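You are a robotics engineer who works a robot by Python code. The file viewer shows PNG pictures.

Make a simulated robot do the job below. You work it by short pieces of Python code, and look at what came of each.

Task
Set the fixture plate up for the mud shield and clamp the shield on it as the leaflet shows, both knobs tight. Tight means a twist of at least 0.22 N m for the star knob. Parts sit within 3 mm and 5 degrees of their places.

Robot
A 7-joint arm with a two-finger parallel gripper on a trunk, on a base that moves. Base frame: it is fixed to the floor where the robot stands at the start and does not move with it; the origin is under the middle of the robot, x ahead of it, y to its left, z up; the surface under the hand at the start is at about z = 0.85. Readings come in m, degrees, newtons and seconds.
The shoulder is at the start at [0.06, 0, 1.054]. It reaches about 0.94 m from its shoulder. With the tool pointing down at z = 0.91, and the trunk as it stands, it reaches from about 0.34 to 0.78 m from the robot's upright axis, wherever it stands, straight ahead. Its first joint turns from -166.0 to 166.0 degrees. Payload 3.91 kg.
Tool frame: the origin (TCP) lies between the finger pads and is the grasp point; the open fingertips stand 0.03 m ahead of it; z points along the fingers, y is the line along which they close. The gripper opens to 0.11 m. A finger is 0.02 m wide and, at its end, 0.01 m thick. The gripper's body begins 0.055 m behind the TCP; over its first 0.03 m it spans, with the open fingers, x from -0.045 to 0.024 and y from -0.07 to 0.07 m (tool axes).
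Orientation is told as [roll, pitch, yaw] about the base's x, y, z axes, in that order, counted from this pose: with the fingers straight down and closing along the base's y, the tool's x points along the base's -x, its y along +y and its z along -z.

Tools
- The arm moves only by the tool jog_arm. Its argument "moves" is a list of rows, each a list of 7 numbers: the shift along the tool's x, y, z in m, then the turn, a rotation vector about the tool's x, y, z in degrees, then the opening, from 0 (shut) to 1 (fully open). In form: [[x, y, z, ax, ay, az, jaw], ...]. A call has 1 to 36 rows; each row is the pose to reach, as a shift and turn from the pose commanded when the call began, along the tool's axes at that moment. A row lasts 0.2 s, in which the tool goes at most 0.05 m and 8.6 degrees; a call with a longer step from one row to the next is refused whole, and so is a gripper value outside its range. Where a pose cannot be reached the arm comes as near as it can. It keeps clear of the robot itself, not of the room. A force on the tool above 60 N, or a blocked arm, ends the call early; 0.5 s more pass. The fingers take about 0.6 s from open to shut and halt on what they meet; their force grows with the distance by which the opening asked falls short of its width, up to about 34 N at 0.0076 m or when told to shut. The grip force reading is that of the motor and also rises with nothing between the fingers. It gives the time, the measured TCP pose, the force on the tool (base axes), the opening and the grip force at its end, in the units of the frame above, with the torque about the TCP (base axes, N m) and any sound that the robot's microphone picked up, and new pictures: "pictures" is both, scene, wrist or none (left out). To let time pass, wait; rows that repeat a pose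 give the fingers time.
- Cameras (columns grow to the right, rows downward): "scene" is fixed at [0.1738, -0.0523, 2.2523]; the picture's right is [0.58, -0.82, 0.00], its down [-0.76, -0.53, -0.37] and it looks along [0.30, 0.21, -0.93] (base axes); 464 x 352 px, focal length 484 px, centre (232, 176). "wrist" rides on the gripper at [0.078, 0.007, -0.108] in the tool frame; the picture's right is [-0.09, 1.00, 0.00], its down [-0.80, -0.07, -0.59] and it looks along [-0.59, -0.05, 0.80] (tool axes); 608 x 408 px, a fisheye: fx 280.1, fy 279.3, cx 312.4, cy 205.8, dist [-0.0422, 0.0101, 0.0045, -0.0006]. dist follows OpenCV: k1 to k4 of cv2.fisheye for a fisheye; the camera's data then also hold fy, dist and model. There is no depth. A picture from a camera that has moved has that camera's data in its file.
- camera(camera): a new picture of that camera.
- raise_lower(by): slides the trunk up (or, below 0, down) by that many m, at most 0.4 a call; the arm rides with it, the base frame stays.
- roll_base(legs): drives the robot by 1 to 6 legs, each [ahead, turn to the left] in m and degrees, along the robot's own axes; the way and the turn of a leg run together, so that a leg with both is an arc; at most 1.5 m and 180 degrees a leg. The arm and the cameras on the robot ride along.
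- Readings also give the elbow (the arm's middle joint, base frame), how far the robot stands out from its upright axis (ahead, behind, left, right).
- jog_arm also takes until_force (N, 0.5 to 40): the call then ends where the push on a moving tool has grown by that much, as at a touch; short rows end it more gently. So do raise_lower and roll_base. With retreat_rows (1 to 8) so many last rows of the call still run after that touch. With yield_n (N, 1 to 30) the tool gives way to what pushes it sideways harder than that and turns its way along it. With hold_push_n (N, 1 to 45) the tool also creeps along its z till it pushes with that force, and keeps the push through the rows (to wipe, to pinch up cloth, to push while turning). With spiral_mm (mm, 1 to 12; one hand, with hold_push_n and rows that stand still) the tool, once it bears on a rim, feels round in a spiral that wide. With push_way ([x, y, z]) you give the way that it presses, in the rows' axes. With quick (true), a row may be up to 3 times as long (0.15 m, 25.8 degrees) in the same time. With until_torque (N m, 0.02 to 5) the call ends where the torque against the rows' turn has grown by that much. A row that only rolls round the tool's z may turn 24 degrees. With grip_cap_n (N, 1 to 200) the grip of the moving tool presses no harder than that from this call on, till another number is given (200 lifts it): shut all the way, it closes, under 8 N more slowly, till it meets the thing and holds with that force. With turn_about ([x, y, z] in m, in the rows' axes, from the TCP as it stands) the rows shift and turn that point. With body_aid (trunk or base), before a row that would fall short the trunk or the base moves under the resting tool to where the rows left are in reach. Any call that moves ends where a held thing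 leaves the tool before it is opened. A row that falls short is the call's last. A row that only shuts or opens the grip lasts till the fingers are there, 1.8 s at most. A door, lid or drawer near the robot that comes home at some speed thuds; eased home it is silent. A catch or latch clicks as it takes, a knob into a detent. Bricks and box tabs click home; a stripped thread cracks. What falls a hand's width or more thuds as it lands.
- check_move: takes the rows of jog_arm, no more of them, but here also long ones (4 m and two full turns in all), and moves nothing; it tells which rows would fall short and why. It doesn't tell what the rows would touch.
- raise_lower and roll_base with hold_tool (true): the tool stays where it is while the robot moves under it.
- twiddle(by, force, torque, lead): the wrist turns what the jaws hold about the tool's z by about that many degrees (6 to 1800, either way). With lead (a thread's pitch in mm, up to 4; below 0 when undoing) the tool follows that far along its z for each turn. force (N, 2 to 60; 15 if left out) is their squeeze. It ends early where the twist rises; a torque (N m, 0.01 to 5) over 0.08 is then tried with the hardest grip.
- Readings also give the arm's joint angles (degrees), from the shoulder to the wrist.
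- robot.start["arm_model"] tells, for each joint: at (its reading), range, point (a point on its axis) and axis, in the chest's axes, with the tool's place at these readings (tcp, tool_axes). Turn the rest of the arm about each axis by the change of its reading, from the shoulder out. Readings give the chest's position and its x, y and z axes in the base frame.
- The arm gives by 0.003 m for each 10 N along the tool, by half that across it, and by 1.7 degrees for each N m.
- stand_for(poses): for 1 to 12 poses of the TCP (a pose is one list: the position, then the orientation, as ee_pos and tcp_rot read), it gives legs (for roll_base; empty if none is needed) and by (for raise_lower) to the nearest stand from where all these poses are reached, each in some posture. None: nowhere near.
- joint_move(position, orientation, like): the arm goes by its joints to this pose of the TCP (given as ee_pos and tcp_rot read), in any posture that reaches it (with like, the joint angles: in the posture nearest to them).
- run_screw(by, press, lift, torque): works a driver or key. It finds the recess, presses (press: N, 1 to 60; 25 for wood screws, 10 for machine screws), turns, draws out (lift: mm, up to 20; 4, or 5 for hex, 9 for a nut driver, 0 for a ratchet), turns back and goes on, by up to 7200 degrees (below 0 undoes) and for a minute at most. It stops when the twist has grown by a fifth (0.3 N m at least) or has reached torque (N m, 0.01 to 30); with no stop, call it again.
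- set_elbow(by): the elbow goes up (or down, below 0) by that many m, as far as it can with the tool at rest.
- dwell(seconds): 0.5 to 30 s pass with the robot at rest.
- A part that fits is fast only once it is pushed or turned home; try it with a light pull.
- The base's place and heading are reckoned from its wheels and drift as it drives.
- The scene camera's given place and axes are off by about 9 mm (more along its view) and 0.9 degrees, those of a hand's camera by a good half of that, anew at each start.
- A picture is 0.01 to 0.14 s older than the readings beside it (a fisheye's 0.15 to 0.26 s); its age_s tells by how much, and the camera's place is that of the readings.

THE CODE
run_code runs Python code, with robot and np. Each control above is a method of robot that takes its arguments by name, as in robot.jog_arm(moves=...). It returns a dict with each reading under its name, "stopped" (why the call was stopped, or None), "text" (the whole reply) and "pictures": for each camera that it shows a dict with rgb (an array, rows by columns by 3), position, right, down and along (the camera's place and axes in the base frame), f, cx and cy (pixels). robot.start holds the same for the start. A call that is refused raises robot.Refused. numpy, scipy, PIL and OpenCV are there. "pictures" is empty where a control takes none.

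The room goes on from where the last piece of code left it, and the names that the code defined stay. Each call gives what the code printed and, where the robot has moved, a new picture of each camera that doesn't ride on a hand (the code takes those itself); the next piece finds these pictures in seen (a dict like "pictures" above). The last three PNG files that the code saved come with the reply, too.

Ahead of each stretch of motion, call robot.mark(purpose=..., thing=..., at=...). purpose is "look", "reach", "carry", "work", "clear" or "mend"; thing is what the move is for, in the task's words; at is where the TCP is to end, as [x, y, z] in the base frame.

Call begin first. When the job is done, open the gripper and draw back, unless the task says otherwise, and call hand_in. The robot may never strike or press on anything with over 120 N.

Request:
begin()

```text
The code runs in /workdir/runs/start0.
time: 0.0
ee_pos: [0.4274, -0.207, 1.1766]
tcp_rot: [0.0, 0.0, 0.0]
force: [0.1, 0.3, -0.5]
wrist_torque: [-0.04, -0.02, -0.04]
finger_gap: 0.1098
finger_force: 0.0
joint angles: [27.0, 5.2, -2.7, 98.7, 0.2, 76.1, -29.8]
elbow: [0.1244, -0.0345, 1.4292]
trunk travel left (down, up): [-0.499, 0.111]
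robot x, y, heading: [0.0044, 0.003, 0.2]
stands out: [0.479, 0.25, 0.258, 0.277]
chest position: [0.0004, 0.0007, 1.0538]
chest axes: [[1.0, 0.0, 0.0], [0.0, 1.0, 0.0], [0.0, 0.0, 1.0]]
at 0 s; pictures: scene
```

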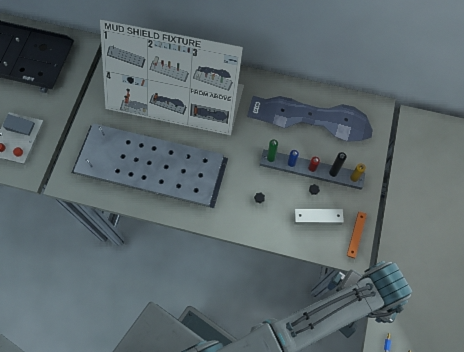

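```python
from PIL import Image
import cv2
print({k:v for k,v in robot.start.items() if k not in('pictures','text')})
s=robot.camera(camera='scene'); w=robot.camera(camera='wrist')
print(s.keys())
S0=s['pictures']['scene']; W0=w['pictures']['wrist']
print({k:v for k,v in S0.items() if k!='rgb'});print({k:v for k,v in W0.items() if k!='rgb'})
def save(p,name,box=None,sc=3):
    im=Image.fromarray(np.asarray(p['rgb'] if isinstance(p,dict) else p).astype(np.uint8))
    if box: im=im.crop(box)
    im=im.resize((int(im.width*sc),int(im.height*sc)),Image.LANCZOS); im.save(name)
save(S0,'s.png',sc=3); save(W0,'w.png',sc=2); save(S0,'l.png',(90,10,250,140),7)
```

```text
{'stopped': None, 'time': 0.0, 'ee_pos': [0.4274, -0.207, 1.1766], 'tcp_rot': [0.0, 0.0, 0.0], 'force': [0.1, 0.3, -0.5], 'wrist_torque': [-0.04, -0.02, -0.04], 'finger_gap': 0.1098, 'finger_force': 0.0, 'joint angles': [27.0, 5.2, -2.7, 98.7, 0.2, 76.1, -29.8], 'elbow': [0.1244, -0.0345, 1.4292], 'trunk travel left (down, up)': [-0.499, 0.111], 'robot x, y, heading': [0.0044, 0.003, 0.2], 'stands out': [0.479, 0.25, 0.258, 0.277], 'chest position': [0.0004, 0.0007, 1.0538], 'chest axes': [[1.0, 0.0, 0.0], [0.0, 1.0, 0.0], [0.0, 0.0, 1.0]], 'arm_model': {'at': [27.04, 5.23, -2.68, 98.73, 0.25, 76.06, -29.78], 'range': [[-164.0, 164.0], [-84.0, 118.0], [-147.0, 147.0], [2.0, 147.0], [-164.0, 164.0], [-115.0, 115.0], [-172.0, 172.0]], 'point': [[0.06, 0.0, -0.1599], [0.06, 0.0, 0.0001], [0.0692, -0.0047, 0.1136], [0.1235, -0.0344, 0.375], [0.2258, -0.0928, 0.3847], [0.4263, -0.2075, 0.3274], [0.4263, -0.2075, 0.2574]], 'axis': [[0.0, 0.0, -1.0], [0.4546, 0.8907, 0.0], [0.0811, -0.0414, 0.9958], [0.4957, 0.8685, -0.0042], [0.8424, -0.4819, -0.241], [0.4966, 0.868, 0.0], [-0.0001, 0.0, -1.0]], 'slides': [False, False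, False, False, False, False, False], 'tcp': [0.4263, -0.2075, 0.1224], 'tool_axes': [[-1.0, -0.0001, 0.0001], [-0.0001, 1.0, 0.0], [-0.0001, 0.0, -1.0]]}}
dict_keys(['stopped', 'text', 'taken', 'pictures'])
{'position': array([ 0.1738, -0.0523,  2.2523]), 'right': array([ 0.576 , -0.8174,  0.    ]), 'down': array([-0.7585, -0.5345, -0.3727]), 'along': array([ 0.3047,  0.2147, -0.9279]), 'f': 483.6, 'cx': 232.0, 'cy': 176.0, 'age_s': 0.109}
{'position': array([ 0.3481, -0.1988,  1.2857]), 'right': array([0.0881, 0.9961, 0.    ]), 'down': array([ 0.8008, -0.0709,  0.5948]), 'along': array([ 0.5925, -0.0524, -0.8039]), 'f': 280.1, 'cx': 312.4, 'cy': 205.8, 'fy': 279.3, 'dist': array([-0.0422,  0.0101,  0.0045, -0.0006]), 'model': 'fisheye', 'age_s': 0.161}
at 0 s; pictures: s.png, w.png, l.png
```

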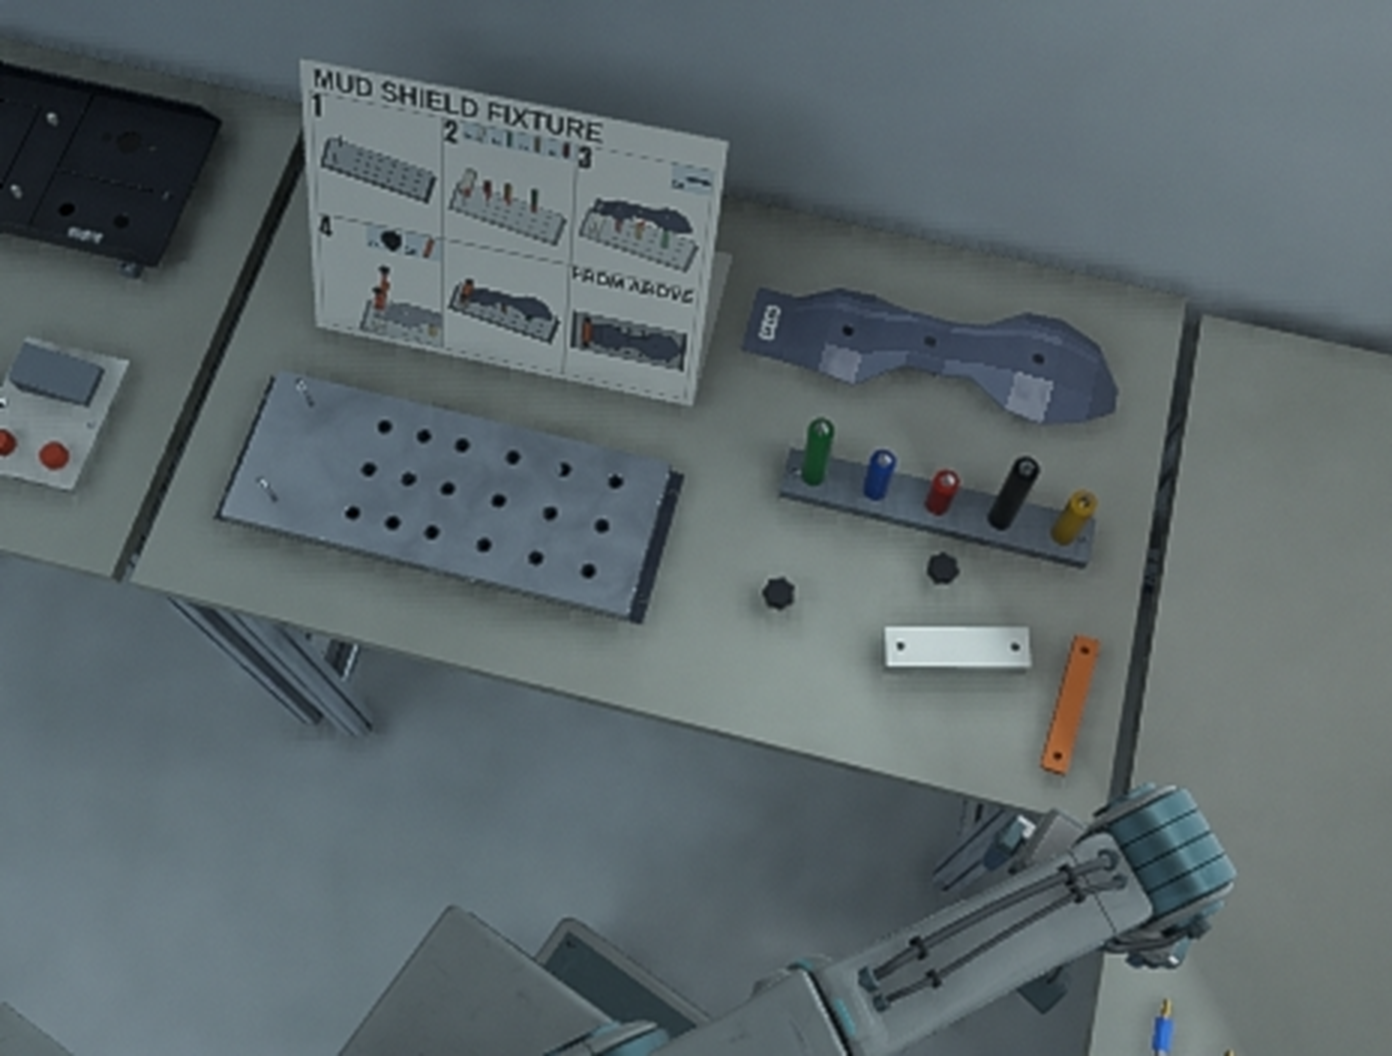

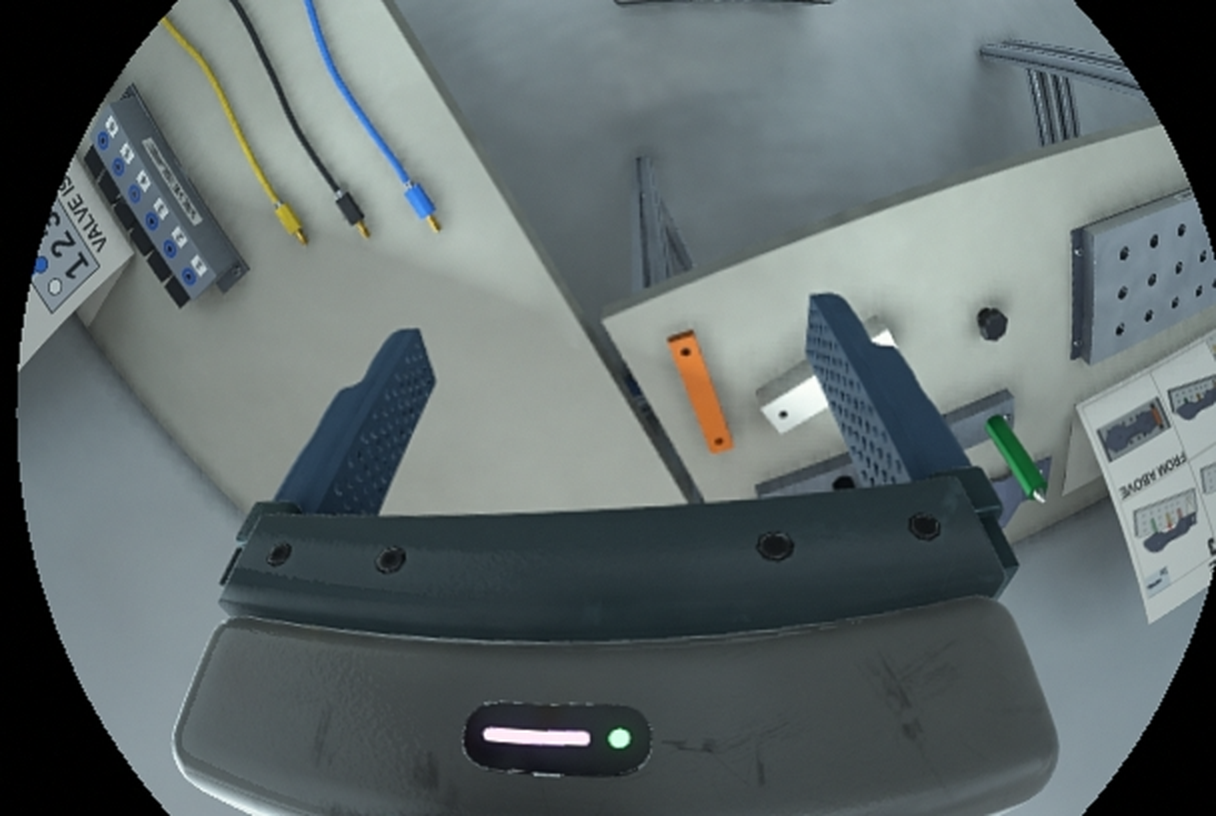

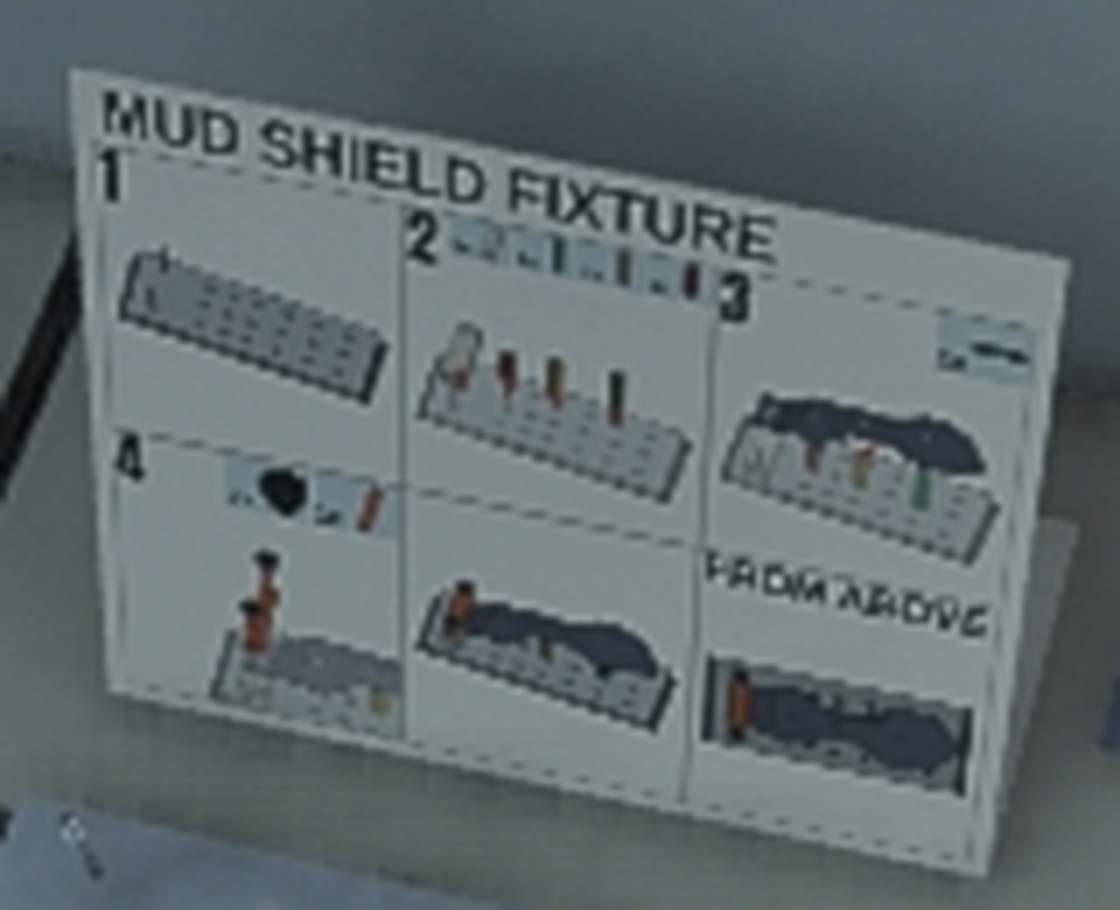

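```python
from scipy.spatial.transform import Rotation as Rot
def avgpic(cam,n=8):
    ps=[robot.camera(camera=cam)['pictures'][cam] for _ in range(n)]
    p=dict(ps[-1]); p['rgb']=np.mean([q['rgb'].astype(float) for q in ps],0); return p
def ray(p,u,v):
    if p.get('model')=='fisheye':
        K=np.array([[p['f'],0,p['cx']],[0,p['fy'],p['cy']],[0,0,1]])
        xd=(u-p['cx'])/p['f']; yd=(v-p['cy'])/p['fy']; rd=np.hypot(xd,yd); th=rd; k=p['dist']
        for _ in range(20):
            th=rd/(1+k[0]*th**2+k[1]*th**4+k[2]*th**6+k[3]*th**8)
        s=np.sin(th)/max(rd,1e-9); d=np.array([xd*s,yd*s,np.cos(th)])
    else:
        d=np.array([(u-p['cx'])/p['f'],(v-p['cy'])/p['f'],1.]); d/=np.linalg.norm(d)
    return d[0]*np.array(p['right'])+d[1]*np.array(p['down'])+d[2]*np.array(p['along'])
def onz(p,u,v,z):
    d=ray(p,u,v); o=np.array(p['position']); return o+d*(z-o[2])/d[2]
def proj(p,X):
    X=np.atleast_2d(X)-np.array(p['position'])
    x=X@np.array(p['right']); y=X@np.array(p['down']); z=X@np.array(p['along'])
    if p.get('model')=='fisheye':
        r=np.hypot(x,y); th=np.arctan2(r,z); k=p['dist']; td=th*(1+k[0]*th**2+k[1]*th**4+k[2]*th**6+k[3]*th**8)
        s=td/np.maximum(r,1e-12); return np.stack([p['cx']+p['f']*x*s,p['cy']+p['fy']*y*s],-1)
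    return np.stack([p['cx']+p['f']*x/z,p['cy']+p['f']*y/z],-1)
SA=avgpic('scene',16); WA0=avgpic('wrist',8)
np.set_printoptions(precision=4,suppress=True,linewidth=150)
pts=dict(plateFL=(218,518),plateFR=(640,622),plateBR=(684,473),plateBL=(273,376),stud1=(310,405),stud2=(274,500),green=(815,480),blue=(877,493),red=(938,508),black=(1001,523),yellow=(1064,538),knob1=(778,594),knob2=(942,568),white=(957,646),orange=(1070,703),shL=(750,320),shR=(1115,400),leafBL=(317,326),leafBR=(692,404),tabFL=(130,582),tabFR=(1110,820),tabBR=(1187,303))
for k,(u,v) in pts.items(): print(k,onz(SA,(u+.5)/3-.5,(v+.5)/3-.5,0.85))
save(SA,'l.png',(90,10,250,140),7); save(SA,'a.png',(235,85,385,265),6); save(SA,'b.png',(65,110,240,215),7)
```

```text
plateFL [0.3561 0.6884 0.85  ]
plateFR [0.5177 0.2609 0.85  ]
plateBR [0.6786 0.3202 0.85  ]
plateBL [0.5152 0.7525 0.85  ]
stud1 [0.5117 0.6964 0.85  ]
stud2 [0.4053 0.6542 0.85  ]
green [0.7516 0.2024 0.85  ]
blue [0.7767 0.1409 0.85  ]
red [0.7991 0.0794 0.85  ]
black [0.8225 0.0168 0.85  ]
yellow [ 0.8457 -0.0453  0.85  ]
knob1 [0.6234 0.1631 0.85  ]
knob2 [0.7443 0.0408 0.85  ]
white [ 0.6814 -0.0155  0.85  ]
orange [ 0.6955 -0.1382  0.85  ]
shL [0.8716 0.3677 0.85  ]
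shR [ 1.0171 -0.0104  0.85  ]
leafBL [0.5901 0.7541 0.85  ]
leafBR [0.75   0.3603 0.85  ]
tabFL [0.2511 0.7142 0.85  ]
tabFR [ 0.6165 -0.2274  0.85  ]
tabBR [ 1.1691 -0.017   0.85  ]
at 0 s; pictures: l.png, a.png, b.png
```

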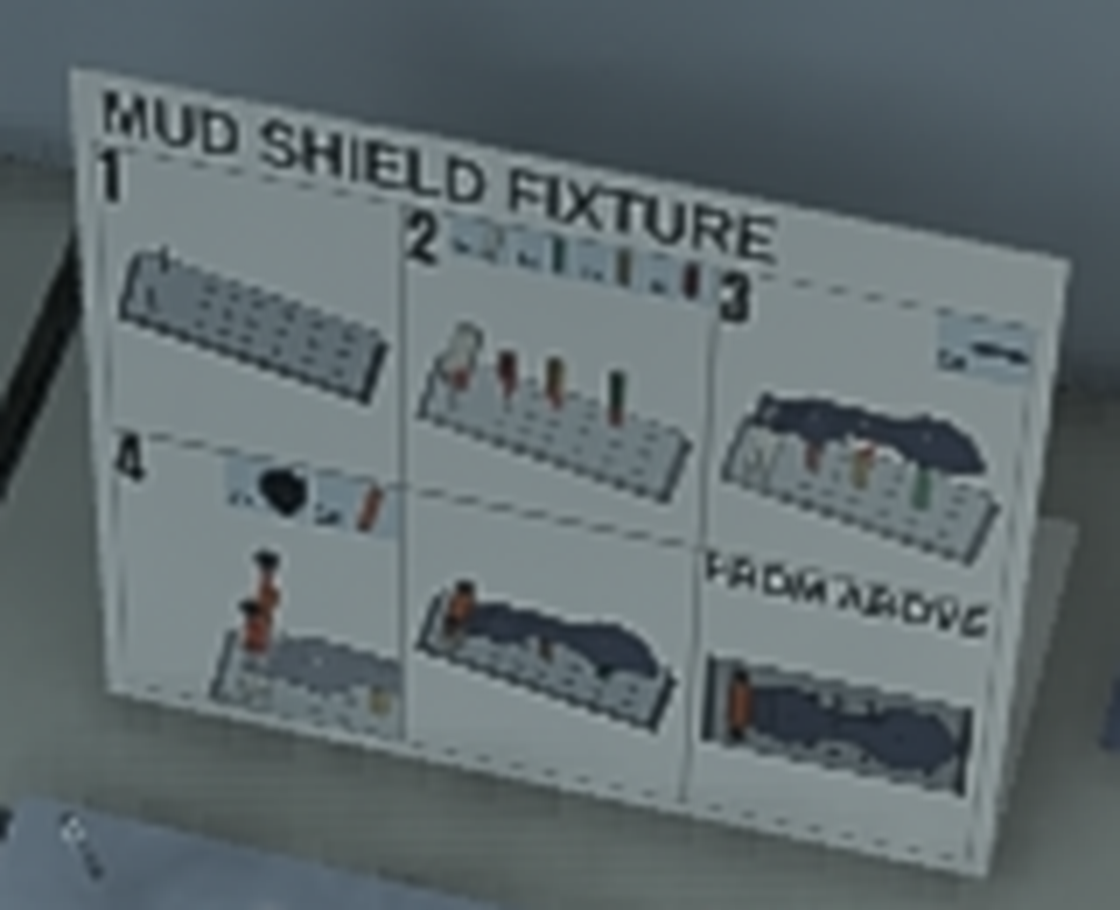

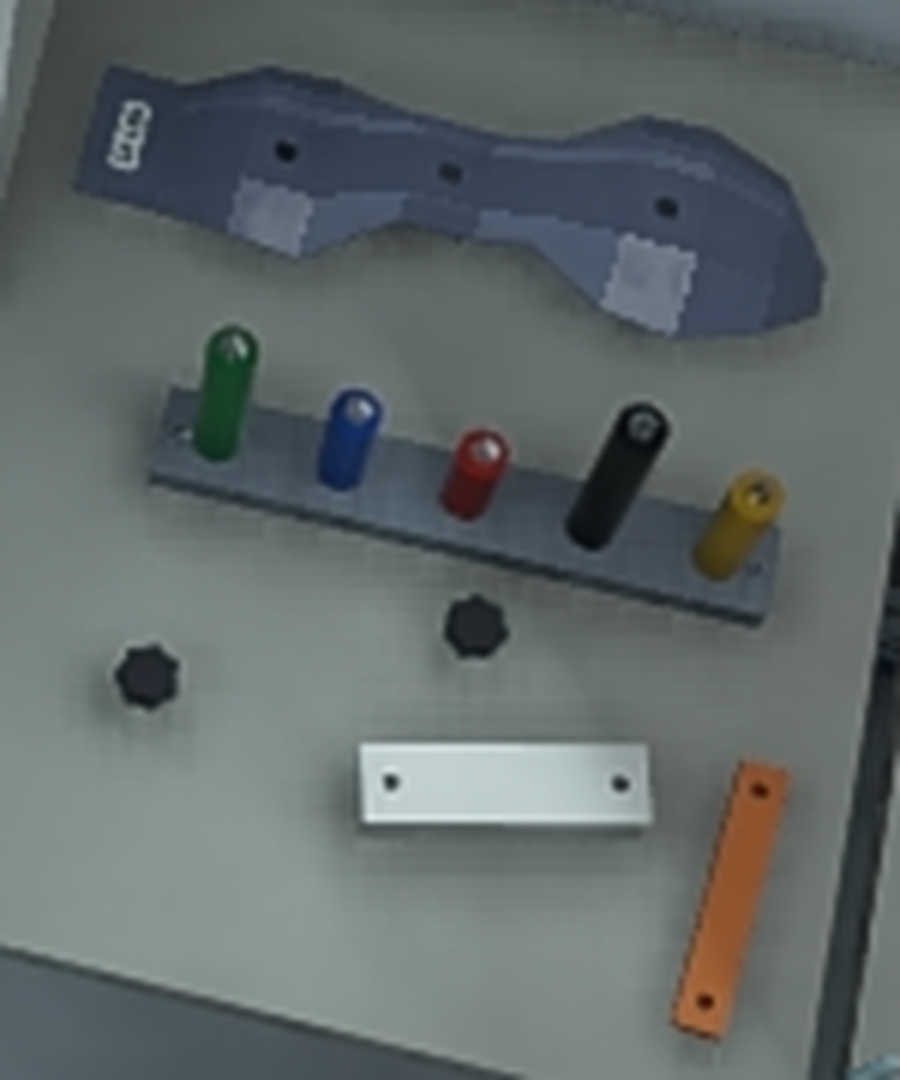

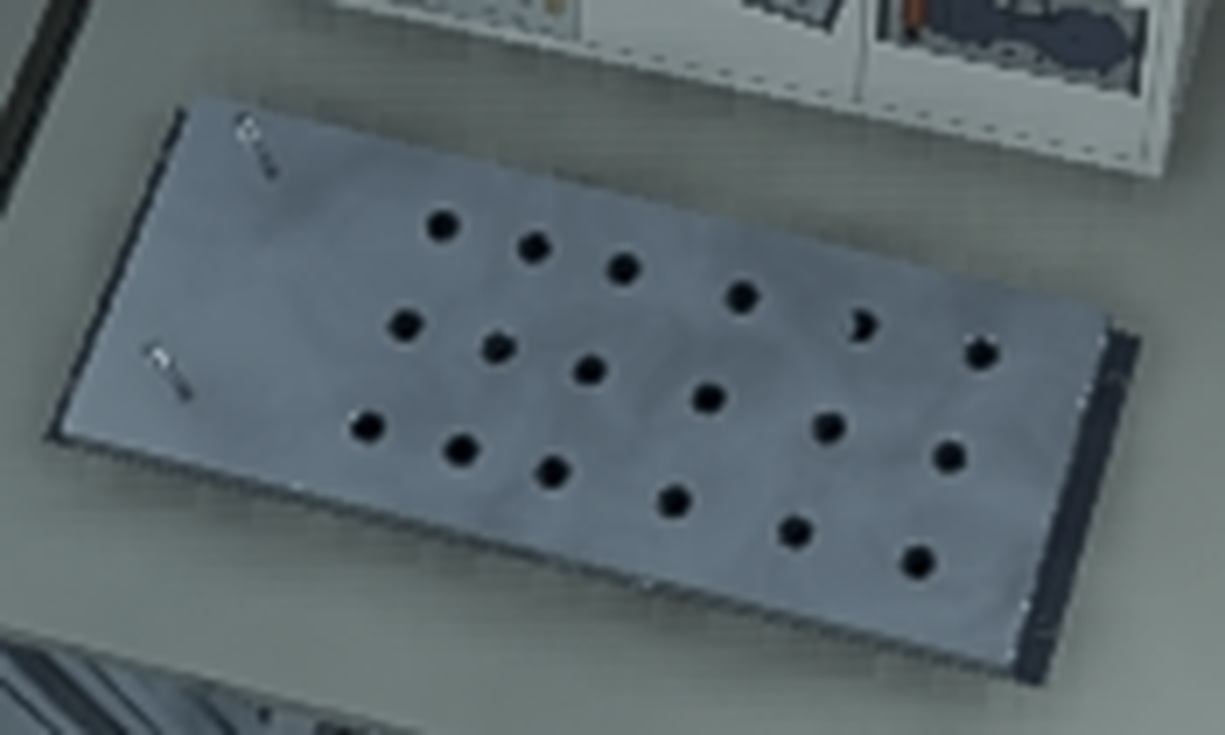

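```python
def s3(u,v): return (u+.5)/3-.5,(v+.5)/3-.5
for z in (0.3,0.4,0.6,0.75,0.9):
    print(z,[onz(SA,*s3(*q),z)[:2] for q in [(453,907),(340,1056),(620,1020),(568,920),(700,1015),(535,958)]])
a=onz(SA,*s3(130,582),.85); b=onz(SA,*s3(1110,820),.85); print(np.degrees(np.arctan2(*(a-b)[[1,0]]))-90)
TH=np.radians(21.0); U=np.array([np.cos(TH),np.sin(TH),0]); V=np.array([-np.sin(TH),np.cos(TH),0]); Z=np.array([0,0,1.])
def T(X): X=np.asarray(X); return np.stack([X@U,X@V,X@Z],-1)
def B(u,v,z): return u*U+v*V+z*Z
for k,(u,v) in pts.items(): print(k,T(onz(SA,*s3(u,v),0.85)))
for q,v0 in (((301,60),0.4925),((728,143),0.0676)):
    d=ray(SA,*s3(*q)); o=SA['position']; print(T(o+d*(v0-o@V)/(d@V)))
poses=[list(B(.94,-.16,.89))+[0,0,21+90],list(B(.72,.46,.93))+[0,0,21],list(B(.6,-.378,.88))+[0,0,21],list(B(.64,-.07,.88))+[0,0,21],list(B(.94,-.16,1.02))+[0,0,21+90]]
print(robot.stand_for(poses=poses)['text'])
save(SA,'a.png',(90,240,464,352),4); save(WA0,'w.png',(280,0,608,320),4)
```

```text
0.3 [array([0.1932, 0.3532]), array([-0.0329,  0.3547]), array([0.2061, 0.0907]), array([0.2669, 0.2198]), array([0.2699, 0.0107]), array([0.2041, 0.2259])]
0.4 [array([0.1922, 0.3325]), array([-0.0223,  0.3339]), array([0.2044, 0.0833]), array([0.2622, 0.2059]), array([0.2649, 0.0075]), array([0.2025, 0.2116])]
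0.6 [array([0.1902, 0.2909]), array([-0.0011,  0.2922]), array([0.2011, 0.0687]), array([0.2526, 0.178 ]), array([0.2551, 0.001 ]), array([0.1994, 0.1831])]
0.75 [array([0.1888, 0.2598]), array([0.0148, 0.2609]), array([0.1986, 0.0577]), array([0.2455, 0.1571]), array([ 0.2477, -0.0038]), array([0.1971, 0.1618])]
0.9 [array([0.1873, 0.2286]), array([0.0306, 0.2296]), array([0.1962, 0.0467]), array([0.2383, 0.1362]), array([ 0.2403, -0.0087]), array([0.1948, 0.1404])]
21.210906880768675
plateFL [0.5792 0.5151 0.85  ]
plateFR [0.5768 0.058  0.85  ]
plateBR [0.7482 0.0558 0.85  ]
plateBL [0.7507 0.5178 0.85  ]
stud1 [0.7272 0.4668 0.85  ]
stud2 [0.6128 0.4655 0.85  ]
green [ 0.7743 -0.0804  0.85  ]
blue [ 0.7756 -0.1468  0.85  ]
red [ 0.7745 -0.2122  0.85  ]
black [ 0.7739 -0.2791  0.85  ]
yellow [ 0.7733 -0.3454  0.85  ]
knob1 [ 0.6405 -0.0711  0.85  ]
knob2 [ 0.7095 -0.2286  0.85  ]
white [ 0.6306 -0.2587  0.85  ]
orange [ 0.5998 -0.3782  0.85  ]
shL [0.9455 0.0309 0.85  ]
shR [ 0.9458 -0.3742  0.85  ]
leafBL [0.8211 0.4925 0.85  ]
leafBR [0.8293 0.0676 0.85  ]
tabFL [0.4903 0.5768 0.85  ]
tabFR [ 0.4941 -0.4332  0.85  ]
tabBR [ 1.0854 -0.4349  0.85  ]
[0.9666 0.4925 1.1171]
[0.9704 0.0676 1.1215]
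legs: [[0.0, 45.0], [0.4243, 0.0], [0.0, -45.0]]
by: 0.1
at 0 s; pictures: scene, a.png, w.png
```

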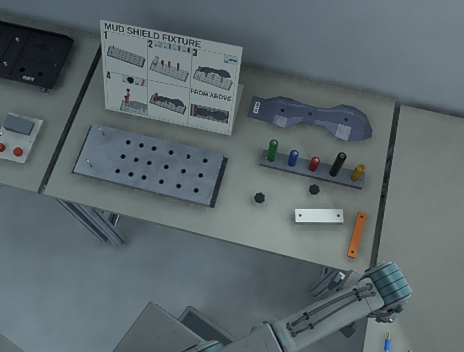

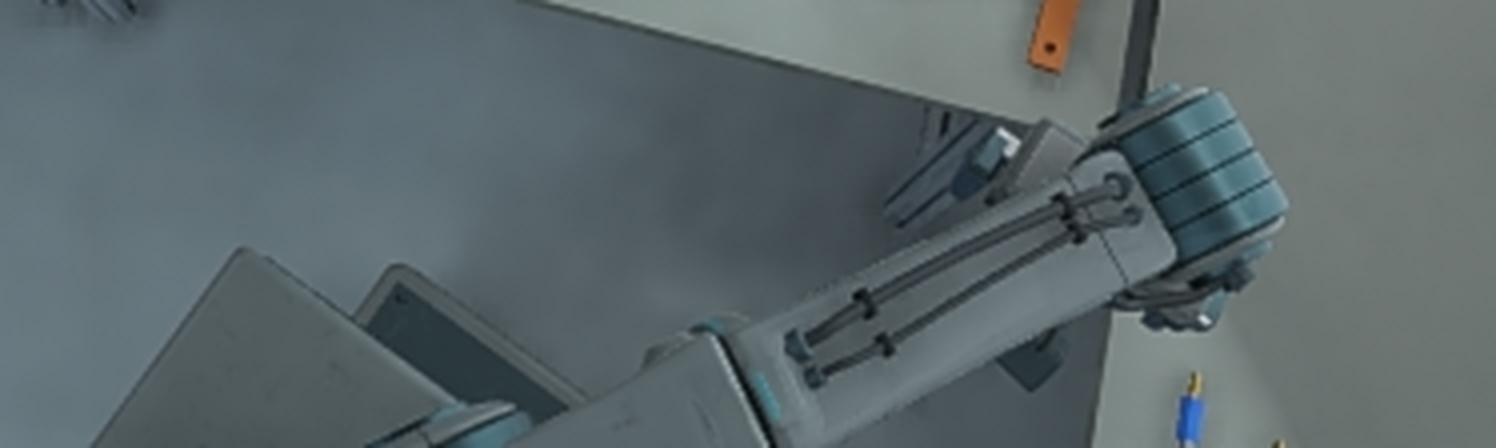

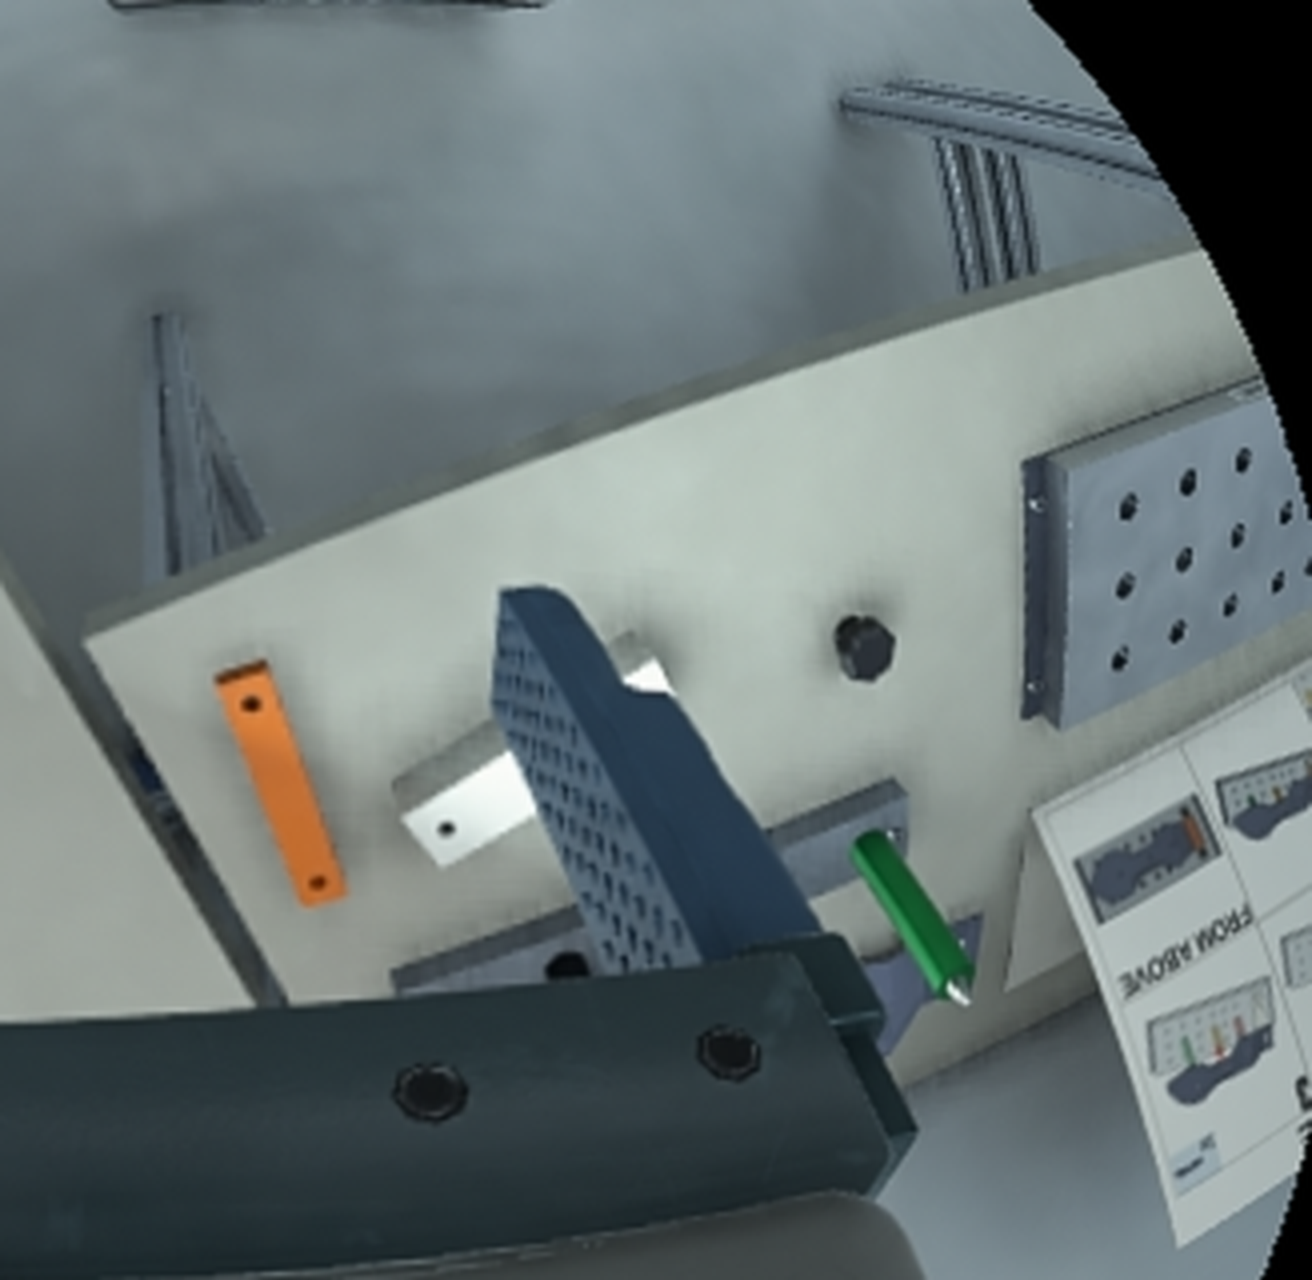

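```python
robot.mark(purpose='reach',thing='white spacer block',at=list(B(.668,-.255,1.177)))
r=robot.roll_base(legs=[[0.245,20.8]])
print(r['text'])
W1=avgpic('wrist',6); save(W1,'w.png',sc=2.5)
```

```text
time: 2.1
ee_pos: [0.7153, 0.0029, 1.1762]
tcp_rot: [0.0, -0.1, 20.9]
force: [0.1, 0.3, 0.6]
wrist_torque: [-0.01, 0.0, -0.03]
finger_gap: 0.1098
finger_force: 0.1
joint angles: [27.0, 5.2, -2.7, 98.7, 0.2, 76.1, -29.7]
elbow: [0.3684, 0.0579, 1.4278]
trunk travel left (down, up): [-0.499, 0.111]
robot x, y, heading: [0.2419, 0.0416, 20.9]
stands out: [0.48, 0.25, 0.258, 0.277]
chest position: [0.2423, 0.0436, 1.0531]
chest axes: [[0.9344, 0.3563, -0.0002], [-0.3563, 0.9344, -0.0001], [0.0002, 0.0002, 1.0]]
at 2 s; pictures: scene, w.png
```

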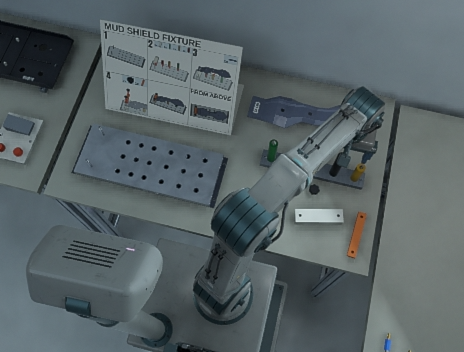

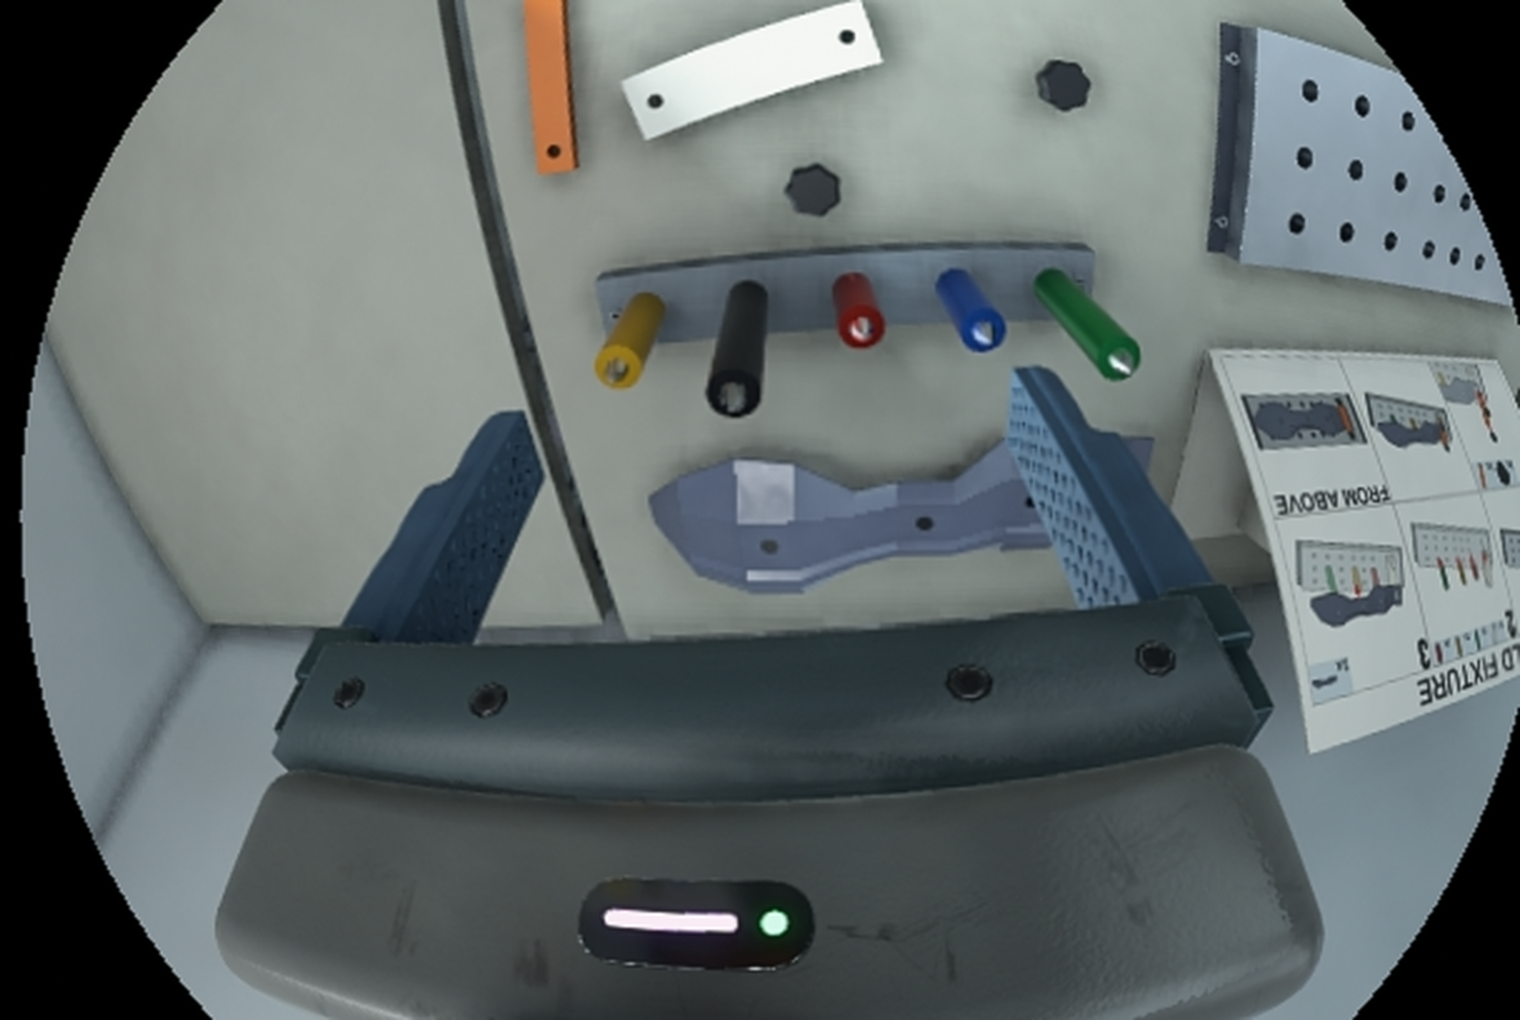

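```python
R0=np.diag([-1.,1,-1])
def Rof(rpy): return Rot.from_euler('xyz',rpy,degrees=True).as_matrix()@R0
last=r
WA0['tcp']=np.array(robot.start['ee_pos']); WA0['R']=Rof(robot.start['tcp_rot'])
W1['tcp']=np.array(r['ee_pos']); W1['R']=Rof(r['tcp_rot'])
for p in (WA0,W1):
    print(p['R'].T@(p['position']-p['tcp']), p['R'].T@p['right'],p['R'].T@p['down'],p['R'].T@p['along'])
def blob(p,u,v,rad=5,dark=True,it=3):
    g=np.asarray(p['rgb'],float).mean(2)
    if not dark: g=255-g
    yy,xx=np.mgrid[:g.shape[0],:g.shape[1]]
    for _ in range(it):
        d=np.hypot(xx-u,yy-v); bg=np.median(g[(d>rad-.5)&(d<rad+1)]); m=d<=rad; lo=g[m].min()
        w=np.clip(((bg-g)/(bg-lo)-.2)/.5,0,1)*m
        u=(w*xx).sum()/w.sum(); v=(w*yy).sum()/w.sum()
    return np.array([u,v])
def tri(obs):
    A=np.zeros((3,3)); b=np.zeros(3)
    for p,q in obs:
        d=ray(p,*q); M=np.eye(3)-np.outer(d,d); A+=M; b+=M@p['position']
    X=np.linalg.solve(A,b); return X,[ (proj(p,X)[0]-q).round(1) for p,q in obs]
def un(q,sc,o=(0,0)): return (q[0]+.5)/sc-.5+o[0],(q[1]+.5)/sc-.5+o[1]
for nm,q0,q1,rad in [('whiteR',(447,829),(655,101),5),('orangeFar',(318,883),(553,151),4),('h06',(1129,506),(1310,90),6),('h16',(1124,585),(1304,157),6),('h26',(1120,658),(1297,223),6),('h05',(1188,482),(1362,105),6),('h15',(1184,559),(1356,169),6),('h25',(1177,631),(1346,232),6)]:
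    X,e=tri([(WA0,blob(WA0,*un(q0,4,(280,0)),rad)),(W1,blob(W1,*un(q1,2.5),rad))]); print(nm,T(X),e)
for nm,q0,q1 in [('leafBR',(1031,812),(1210,349)),('greentip',(966,1003),(1128,371)),('knob1',(868,653),(1064,85)),('whitec',(441,868),(647,139))]:
    X,e=tri([(WA0,un(q0,4,(280,0))),(W1,un(q1,2.5))]); print(nm,T(X),e)
im=Image.fromarray(W1['rgb'].astype(np.uint8)).crop((478,130,608,310)).resize((910,1260),Image.LANCZOS).rotate(180); im.save('l.png')
save(W1,'a.png',(220,50,480,250),5)
```

```text
[ 0.0793  0.0082 -0.1091] [-0.0881  0.9961  0.    ] [-0.8008 -0.0709 -0.5948] [-0.5925 -0.0524  0.8039]
[ 0.078   0.0086 -0.1075] [-0.0881  0.9961 -0.0002] [-0.8012 -0.071  -0.5941] [-0.5917 -0.0521  0.8044]
whiteR [ 0.5956 -0.3142  0.8743] [array([-1.2,  0.9]), array([ 1.9, -0.7])]
orangeFar [ 0.6158 -0.3851  0.8543] [array([-1.1,  1. ]), array([ 1.8, -0.7])]
h06 [0.5681 0.1161 0.8765] [array([-0.8, -0. ]), array([1.1, 0.1])]
h16 [0.6183 0.1157 0.8759] [array([-0.7, -0. ]), array([1. , 0.2])]
h26 [0.6685 0.1151 0.8759] [array([-0.7, -0. ]), array([0.9, 0.2])]
h05 [0.5679 0.1711 0.8776] [array([-0.8, -0.1]), array([1.1, 0.2])]
h15 [0.6181 0.1714 0.8769] [array([-0.8, -0.1]), array([1. , 0.2])]
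h25 [0.6685 0.1711 0.8761] [array([-0.8, -0.1]), array([1. , 0.2])]
leafBR [0.7801 0.064  0.8554] [array([-0.5,  0. ]), array([0.6, 0.1])]
greentip [ 0.7332 -0.0817  0.9901] [array([-0.8,  0.1]), array([ 1.4, -0. ])]
knob1 [ 0.5948 -0.0751  0.8695] [array([-1. ,  0.3]), array([ 1.5, -0.1])]
whitec [ 0.6183 -0.3226  0.8733] [array([-0.9,  0.6]), array([ 1.4, -0.5])]
at 2 s; pictures: l.png, a.png
```

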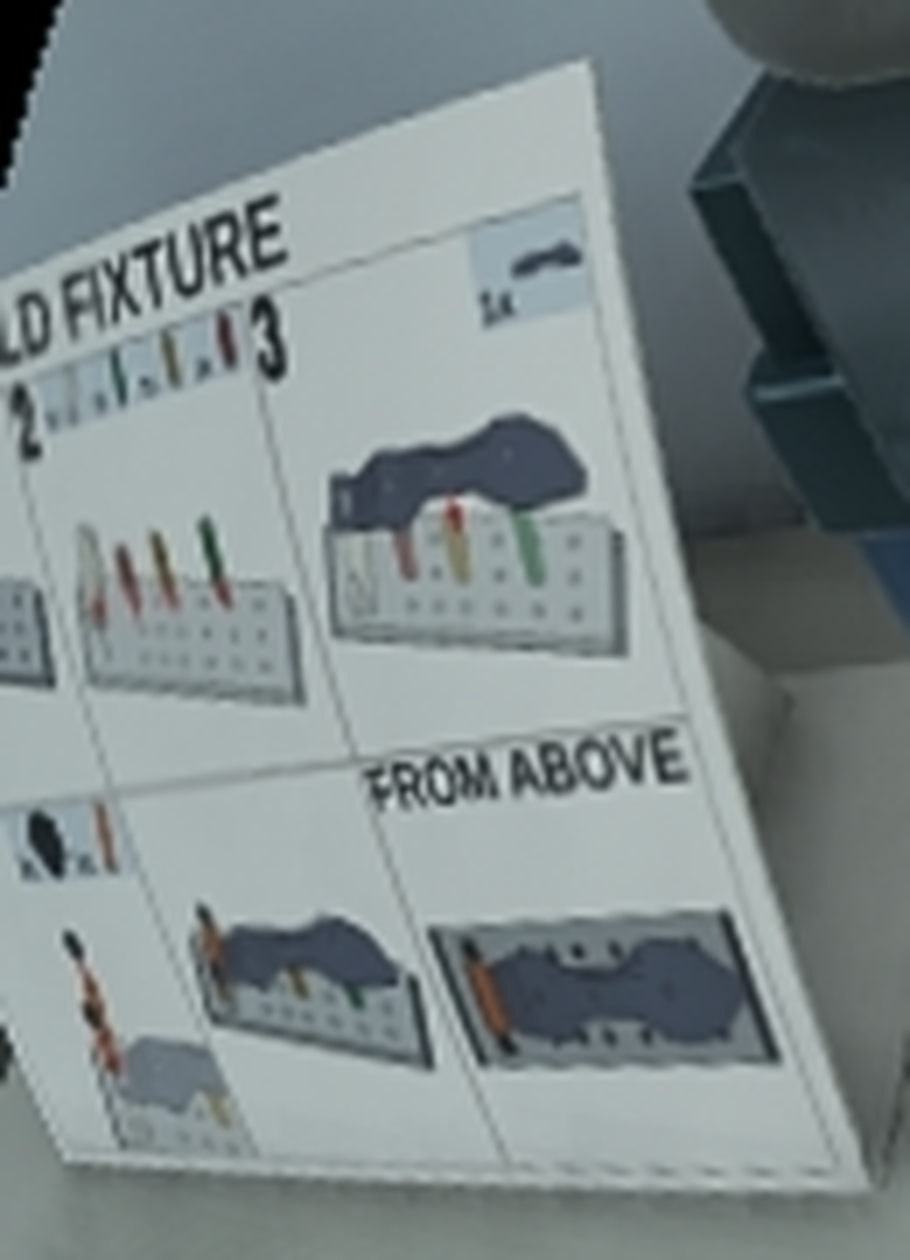

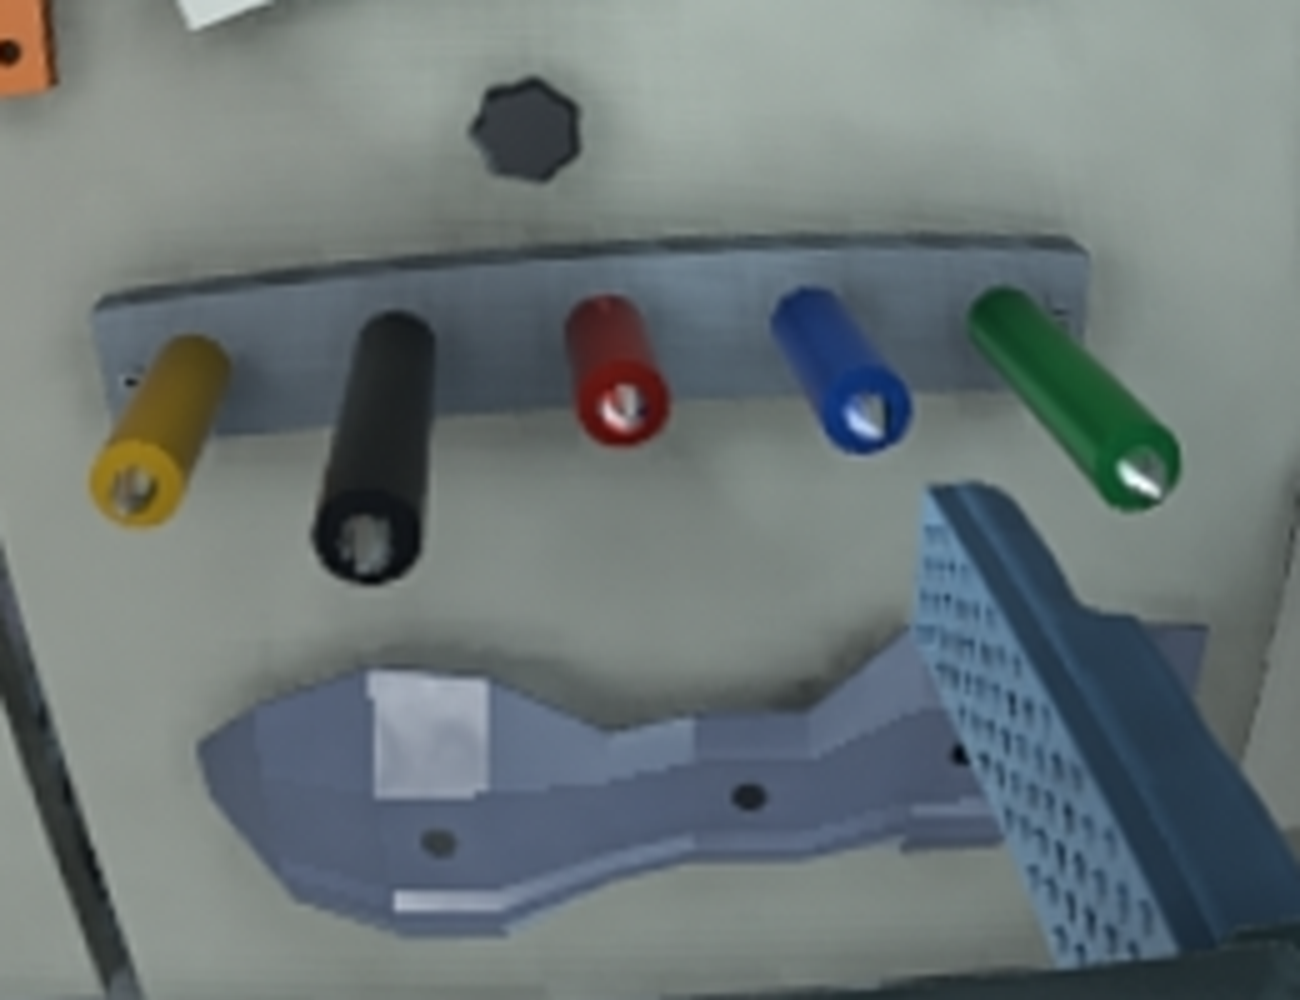

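```python
AM=robot.start['arm_model']
def fk(q):
    p=np.array(AM['tcp'],float); R=np.array(AM['tool_axes'],float).T
    for i in range(6,-1,-1):
        a=np.array(AM['axis'][i],float); a/=np.linalg.norm(a); o=np.array(AM['point'][i])
        Q=Rot.from_rotvec(a*np.radians(q[i]-AM['at'][i])).as_matrix(); p=o+Q@(p-o); R=Q@R
    return p,R
def RT(yaw,pitch=0,roll=0):  # bench-relative orientation
    return Rot.from_euler('z',21,degrees=True).as_matrix()@Rot.from_euler('xy',[roll,pitch],degrees=True).as_matrix()@Rot.from_euler('z',yaw,degrees=True).as_matrix()@R0
def eul(R): return Rot.from_matrix(R@R0.T).as_euler('xyz',degrees=True)-[0,0,21]
cmd={'p':np.array(r['ee_pos']),'R':Rof(r['tcp_rot']),'jaw':1.0}
LOG=[]
def show(r):
    global last; last=r
    p,R=fk(r['joint angles']); C=np.array(r['chest axes']).T; pf=np.array(r['chest position'])+C@p
    LOG.append(dict(r={k:v for k,v in r.items() if k!='pictures'},cp=cmd['p'].copy(),cR=cmd['R'].copy()))
    print('t',r['time'],'stopped:',r['stopped']); print(' ee',T(np.array(r['ee_pos'])),eul(Rof(r['tcp_rot'])),'cmd',T(cmd['p']),eul(cmd['R']).round(2),'fk',T(pf),eul(C@R).round(2))
    print(' F',T(np.array(r['force'])).round(1),'M',T(np.array(r['wrist_torque'])).round(2),'gap',r['finger_gap'],r['finger_force'],'q',r['joint angles'],'trunk',r['trunk travel left (down, up)'],'chest',r['chest position'])
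    std={'stopped','text','pictures','time','ee_pos','tcp_rot','force','wrist_torque','finger_gap','finger_force','joint angles','elbow','trunk travel left (down, up)','robot x, y, heading','stands out','chest position','chest axes','taken'}
    ex={k:v for k,v in r.items() if k not in std}
    if ex: print(' ',ex)
def rows_for(poses):
    out=[]
    for p,R,j in poses:
        out.append([float(x) for x in list(cmd['R'].T@(p-cmd['p']))+list(np.degrees(Rot.from_matrix(cmd['R'].T@R).as_rotvec()))+[j]])
    return out
def plan(wps,R=None,jaw=None,step=0.04,astep=7.5,blend=0.04,rwin=(0,1),jwin=(0,1),ease=True):
    P=[cmd['p']]+[np.array(w,float) for w in wps]; R=cmd['R'] if R is None else R; jaw=cmd['jaw'] if jaw is None else jaw
    pts=[P[0]]
    for i in range(1,len(P)-1):
        a,b=P[i-1]-P[i],P[i+1]-P[i]; la,lb=np.linalg.norm(a),np.linalg.norm(b)
        A=P[i]+a/la*min(blend,la/2); Bq=P[i]+b/lb*min(blend,lb/2)
        for t in np.linspace(0,1,12): pts.append((1-t)**2*A+2*t*(1-t)*P[i]+t*t*Bq)
    pts.append(P[-1]); pts=np.array(pts); s=np.r_[0,np.cumsum(np.linalg.norm(np.diff(pts,axis=0),axis=1)+1e-12)]; L=s[-1]
    rv=Rot.from_matrix(cmd['R'].T@R).as_rotvec(); ang=np.degrees(np.linalg.norm(rv))
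    f=np.linspace(0,1,1001); fr=np.clip((f-rwin[0])/(rwin[1]-rwin[0]),0,1)
    cost=np.r_[0,np.cumsum(np.maximum(np.diff(f)*L/step,np.diff(fr)*ang/astep))]; C=cost[-1]
    if ease and C>1:
        n=int(np.ceil(C+1.0)); w=np.ones(n); w[0]=.55; w[-1]=.45
    else:
        n=max(1,int(np.ceil(C))); w=np.ones(n)
    out=[]
    for c in np.cumsum(w)/w.sum():
        ff=np.interp(c*C,cost,f) if C>1e-6 else 1.
        p=np.array([np.interp(ff*L,s,pts[:,k]) for k in range(3)])
        a=np.clip((ff-rwin[0])/(rwin[1]-rwin[0]),0,1); jj=np.clip((ff-jwin[0])/(jwin[1]-jwin[0]),0,1)
        out.append((p,cmd['R']@Rot.from_rotvec(rv*a).as_matrix(),float(np.clip(cmd['jaw']+(jaw-cmd['jaw'])*jj,0,1))))
    return out
def resync(r):
    cmd['p']=np.array(r['ee_pos']); cmd['R']=Rof(r['tcp_rot'])
def run(poses,sync=False,**kw):
    r=robot.jog_arm(moves=rows_for(poses),**kw)
    cmd['p'],cmd['R'],cmd['jaw']=poses[-1]
    if r['stopped'] or sync: resync(r)
    show(r); return r
def hold(n=2,jaw=None): return [(cmd['p'],cmd['R'],cmd['jaw'] if jaw is None else jaw)]*n
PICS={}
def wpic(name,n=6):
    robot.camera(camera='wrist')
    p=avgpic('wrist',n); p['tcp']=np.array(last['ee_pos']); p['R']=Rof(last['tcp_rot']); p['cp']=cmd['p'].copy(); p['cR']=cmd['R'].copy(); p['r']=LOG[-1]['r']; PICS[name]=p
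    print(name,'cam off (ee)',p['R'].T@(p['position']-p['tcp']),'(cmd)',p['R'].T@(p['position']-p['cp'])); return p
a=T(onz(W1,*blob(W1,*un((655,101),2.5)),0.876)); b=T(onz(W1,*blob(W1,*un((847,36),2.5)),0.876)); print(a,b,np.linalg.norm(a-b))
c=(a+b)/2; yw=np.degrees(np.arctan2((a-b)[1],(a-b)[0])); print(c,yw)
ps=plan([B(c[0],c[1],0.985)],RT(yw),jaw=0.65)
print(robot.check_move(moves=rows_for(ps+[(B(c[0],c[1],0.885),RT(yw),.65)]))['text'])
robot.mark(purpose='reach',thing='white spacer block',at=list(B(c[0],c[1],0.885)))
r=run(ps); p=wpic('sp1'); save(p,'w.png',sc=2.5)
```

```text
[ 0.5961 -0.3168  0.876 ] [ 0.5685 -0.207   0.876 ] 0.11319827680044497
[ 0.5823 -0.2619  0.876 ] -75.87585427584685
every row is in reach
t 4.8 stopped: None
 ee [ 0.5798 -0.2615  0.9847] [  0.    0.3 -76. ] cmd [ 0.5823 -0.2619  0.985 ] [  0.     0.   -75.88] fk [ 0.5801 -0.2626  0.9835] [  0.08   0.21 -75.96]
 F [-0.1 -0.2  0.6] M [-0.04 -0.01  0.01] gap 0.0731 0.2 q [27.7, 8.3, -10.8, 130.0, 2.6, 42.0, 35.5] trunk [-0.499, 0.111] chest [0.2421, 0.0434, 1.0531]
  {"joints allow a turn about the tool's z of": [140.0, -210.0]}
sp1 cam off (ee) [ 0.0805  0.0082 -0.1068] (cmd) [ 0.0815  0.0058 -0.1065]
at 5 s; pictures: scene, w.png
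```

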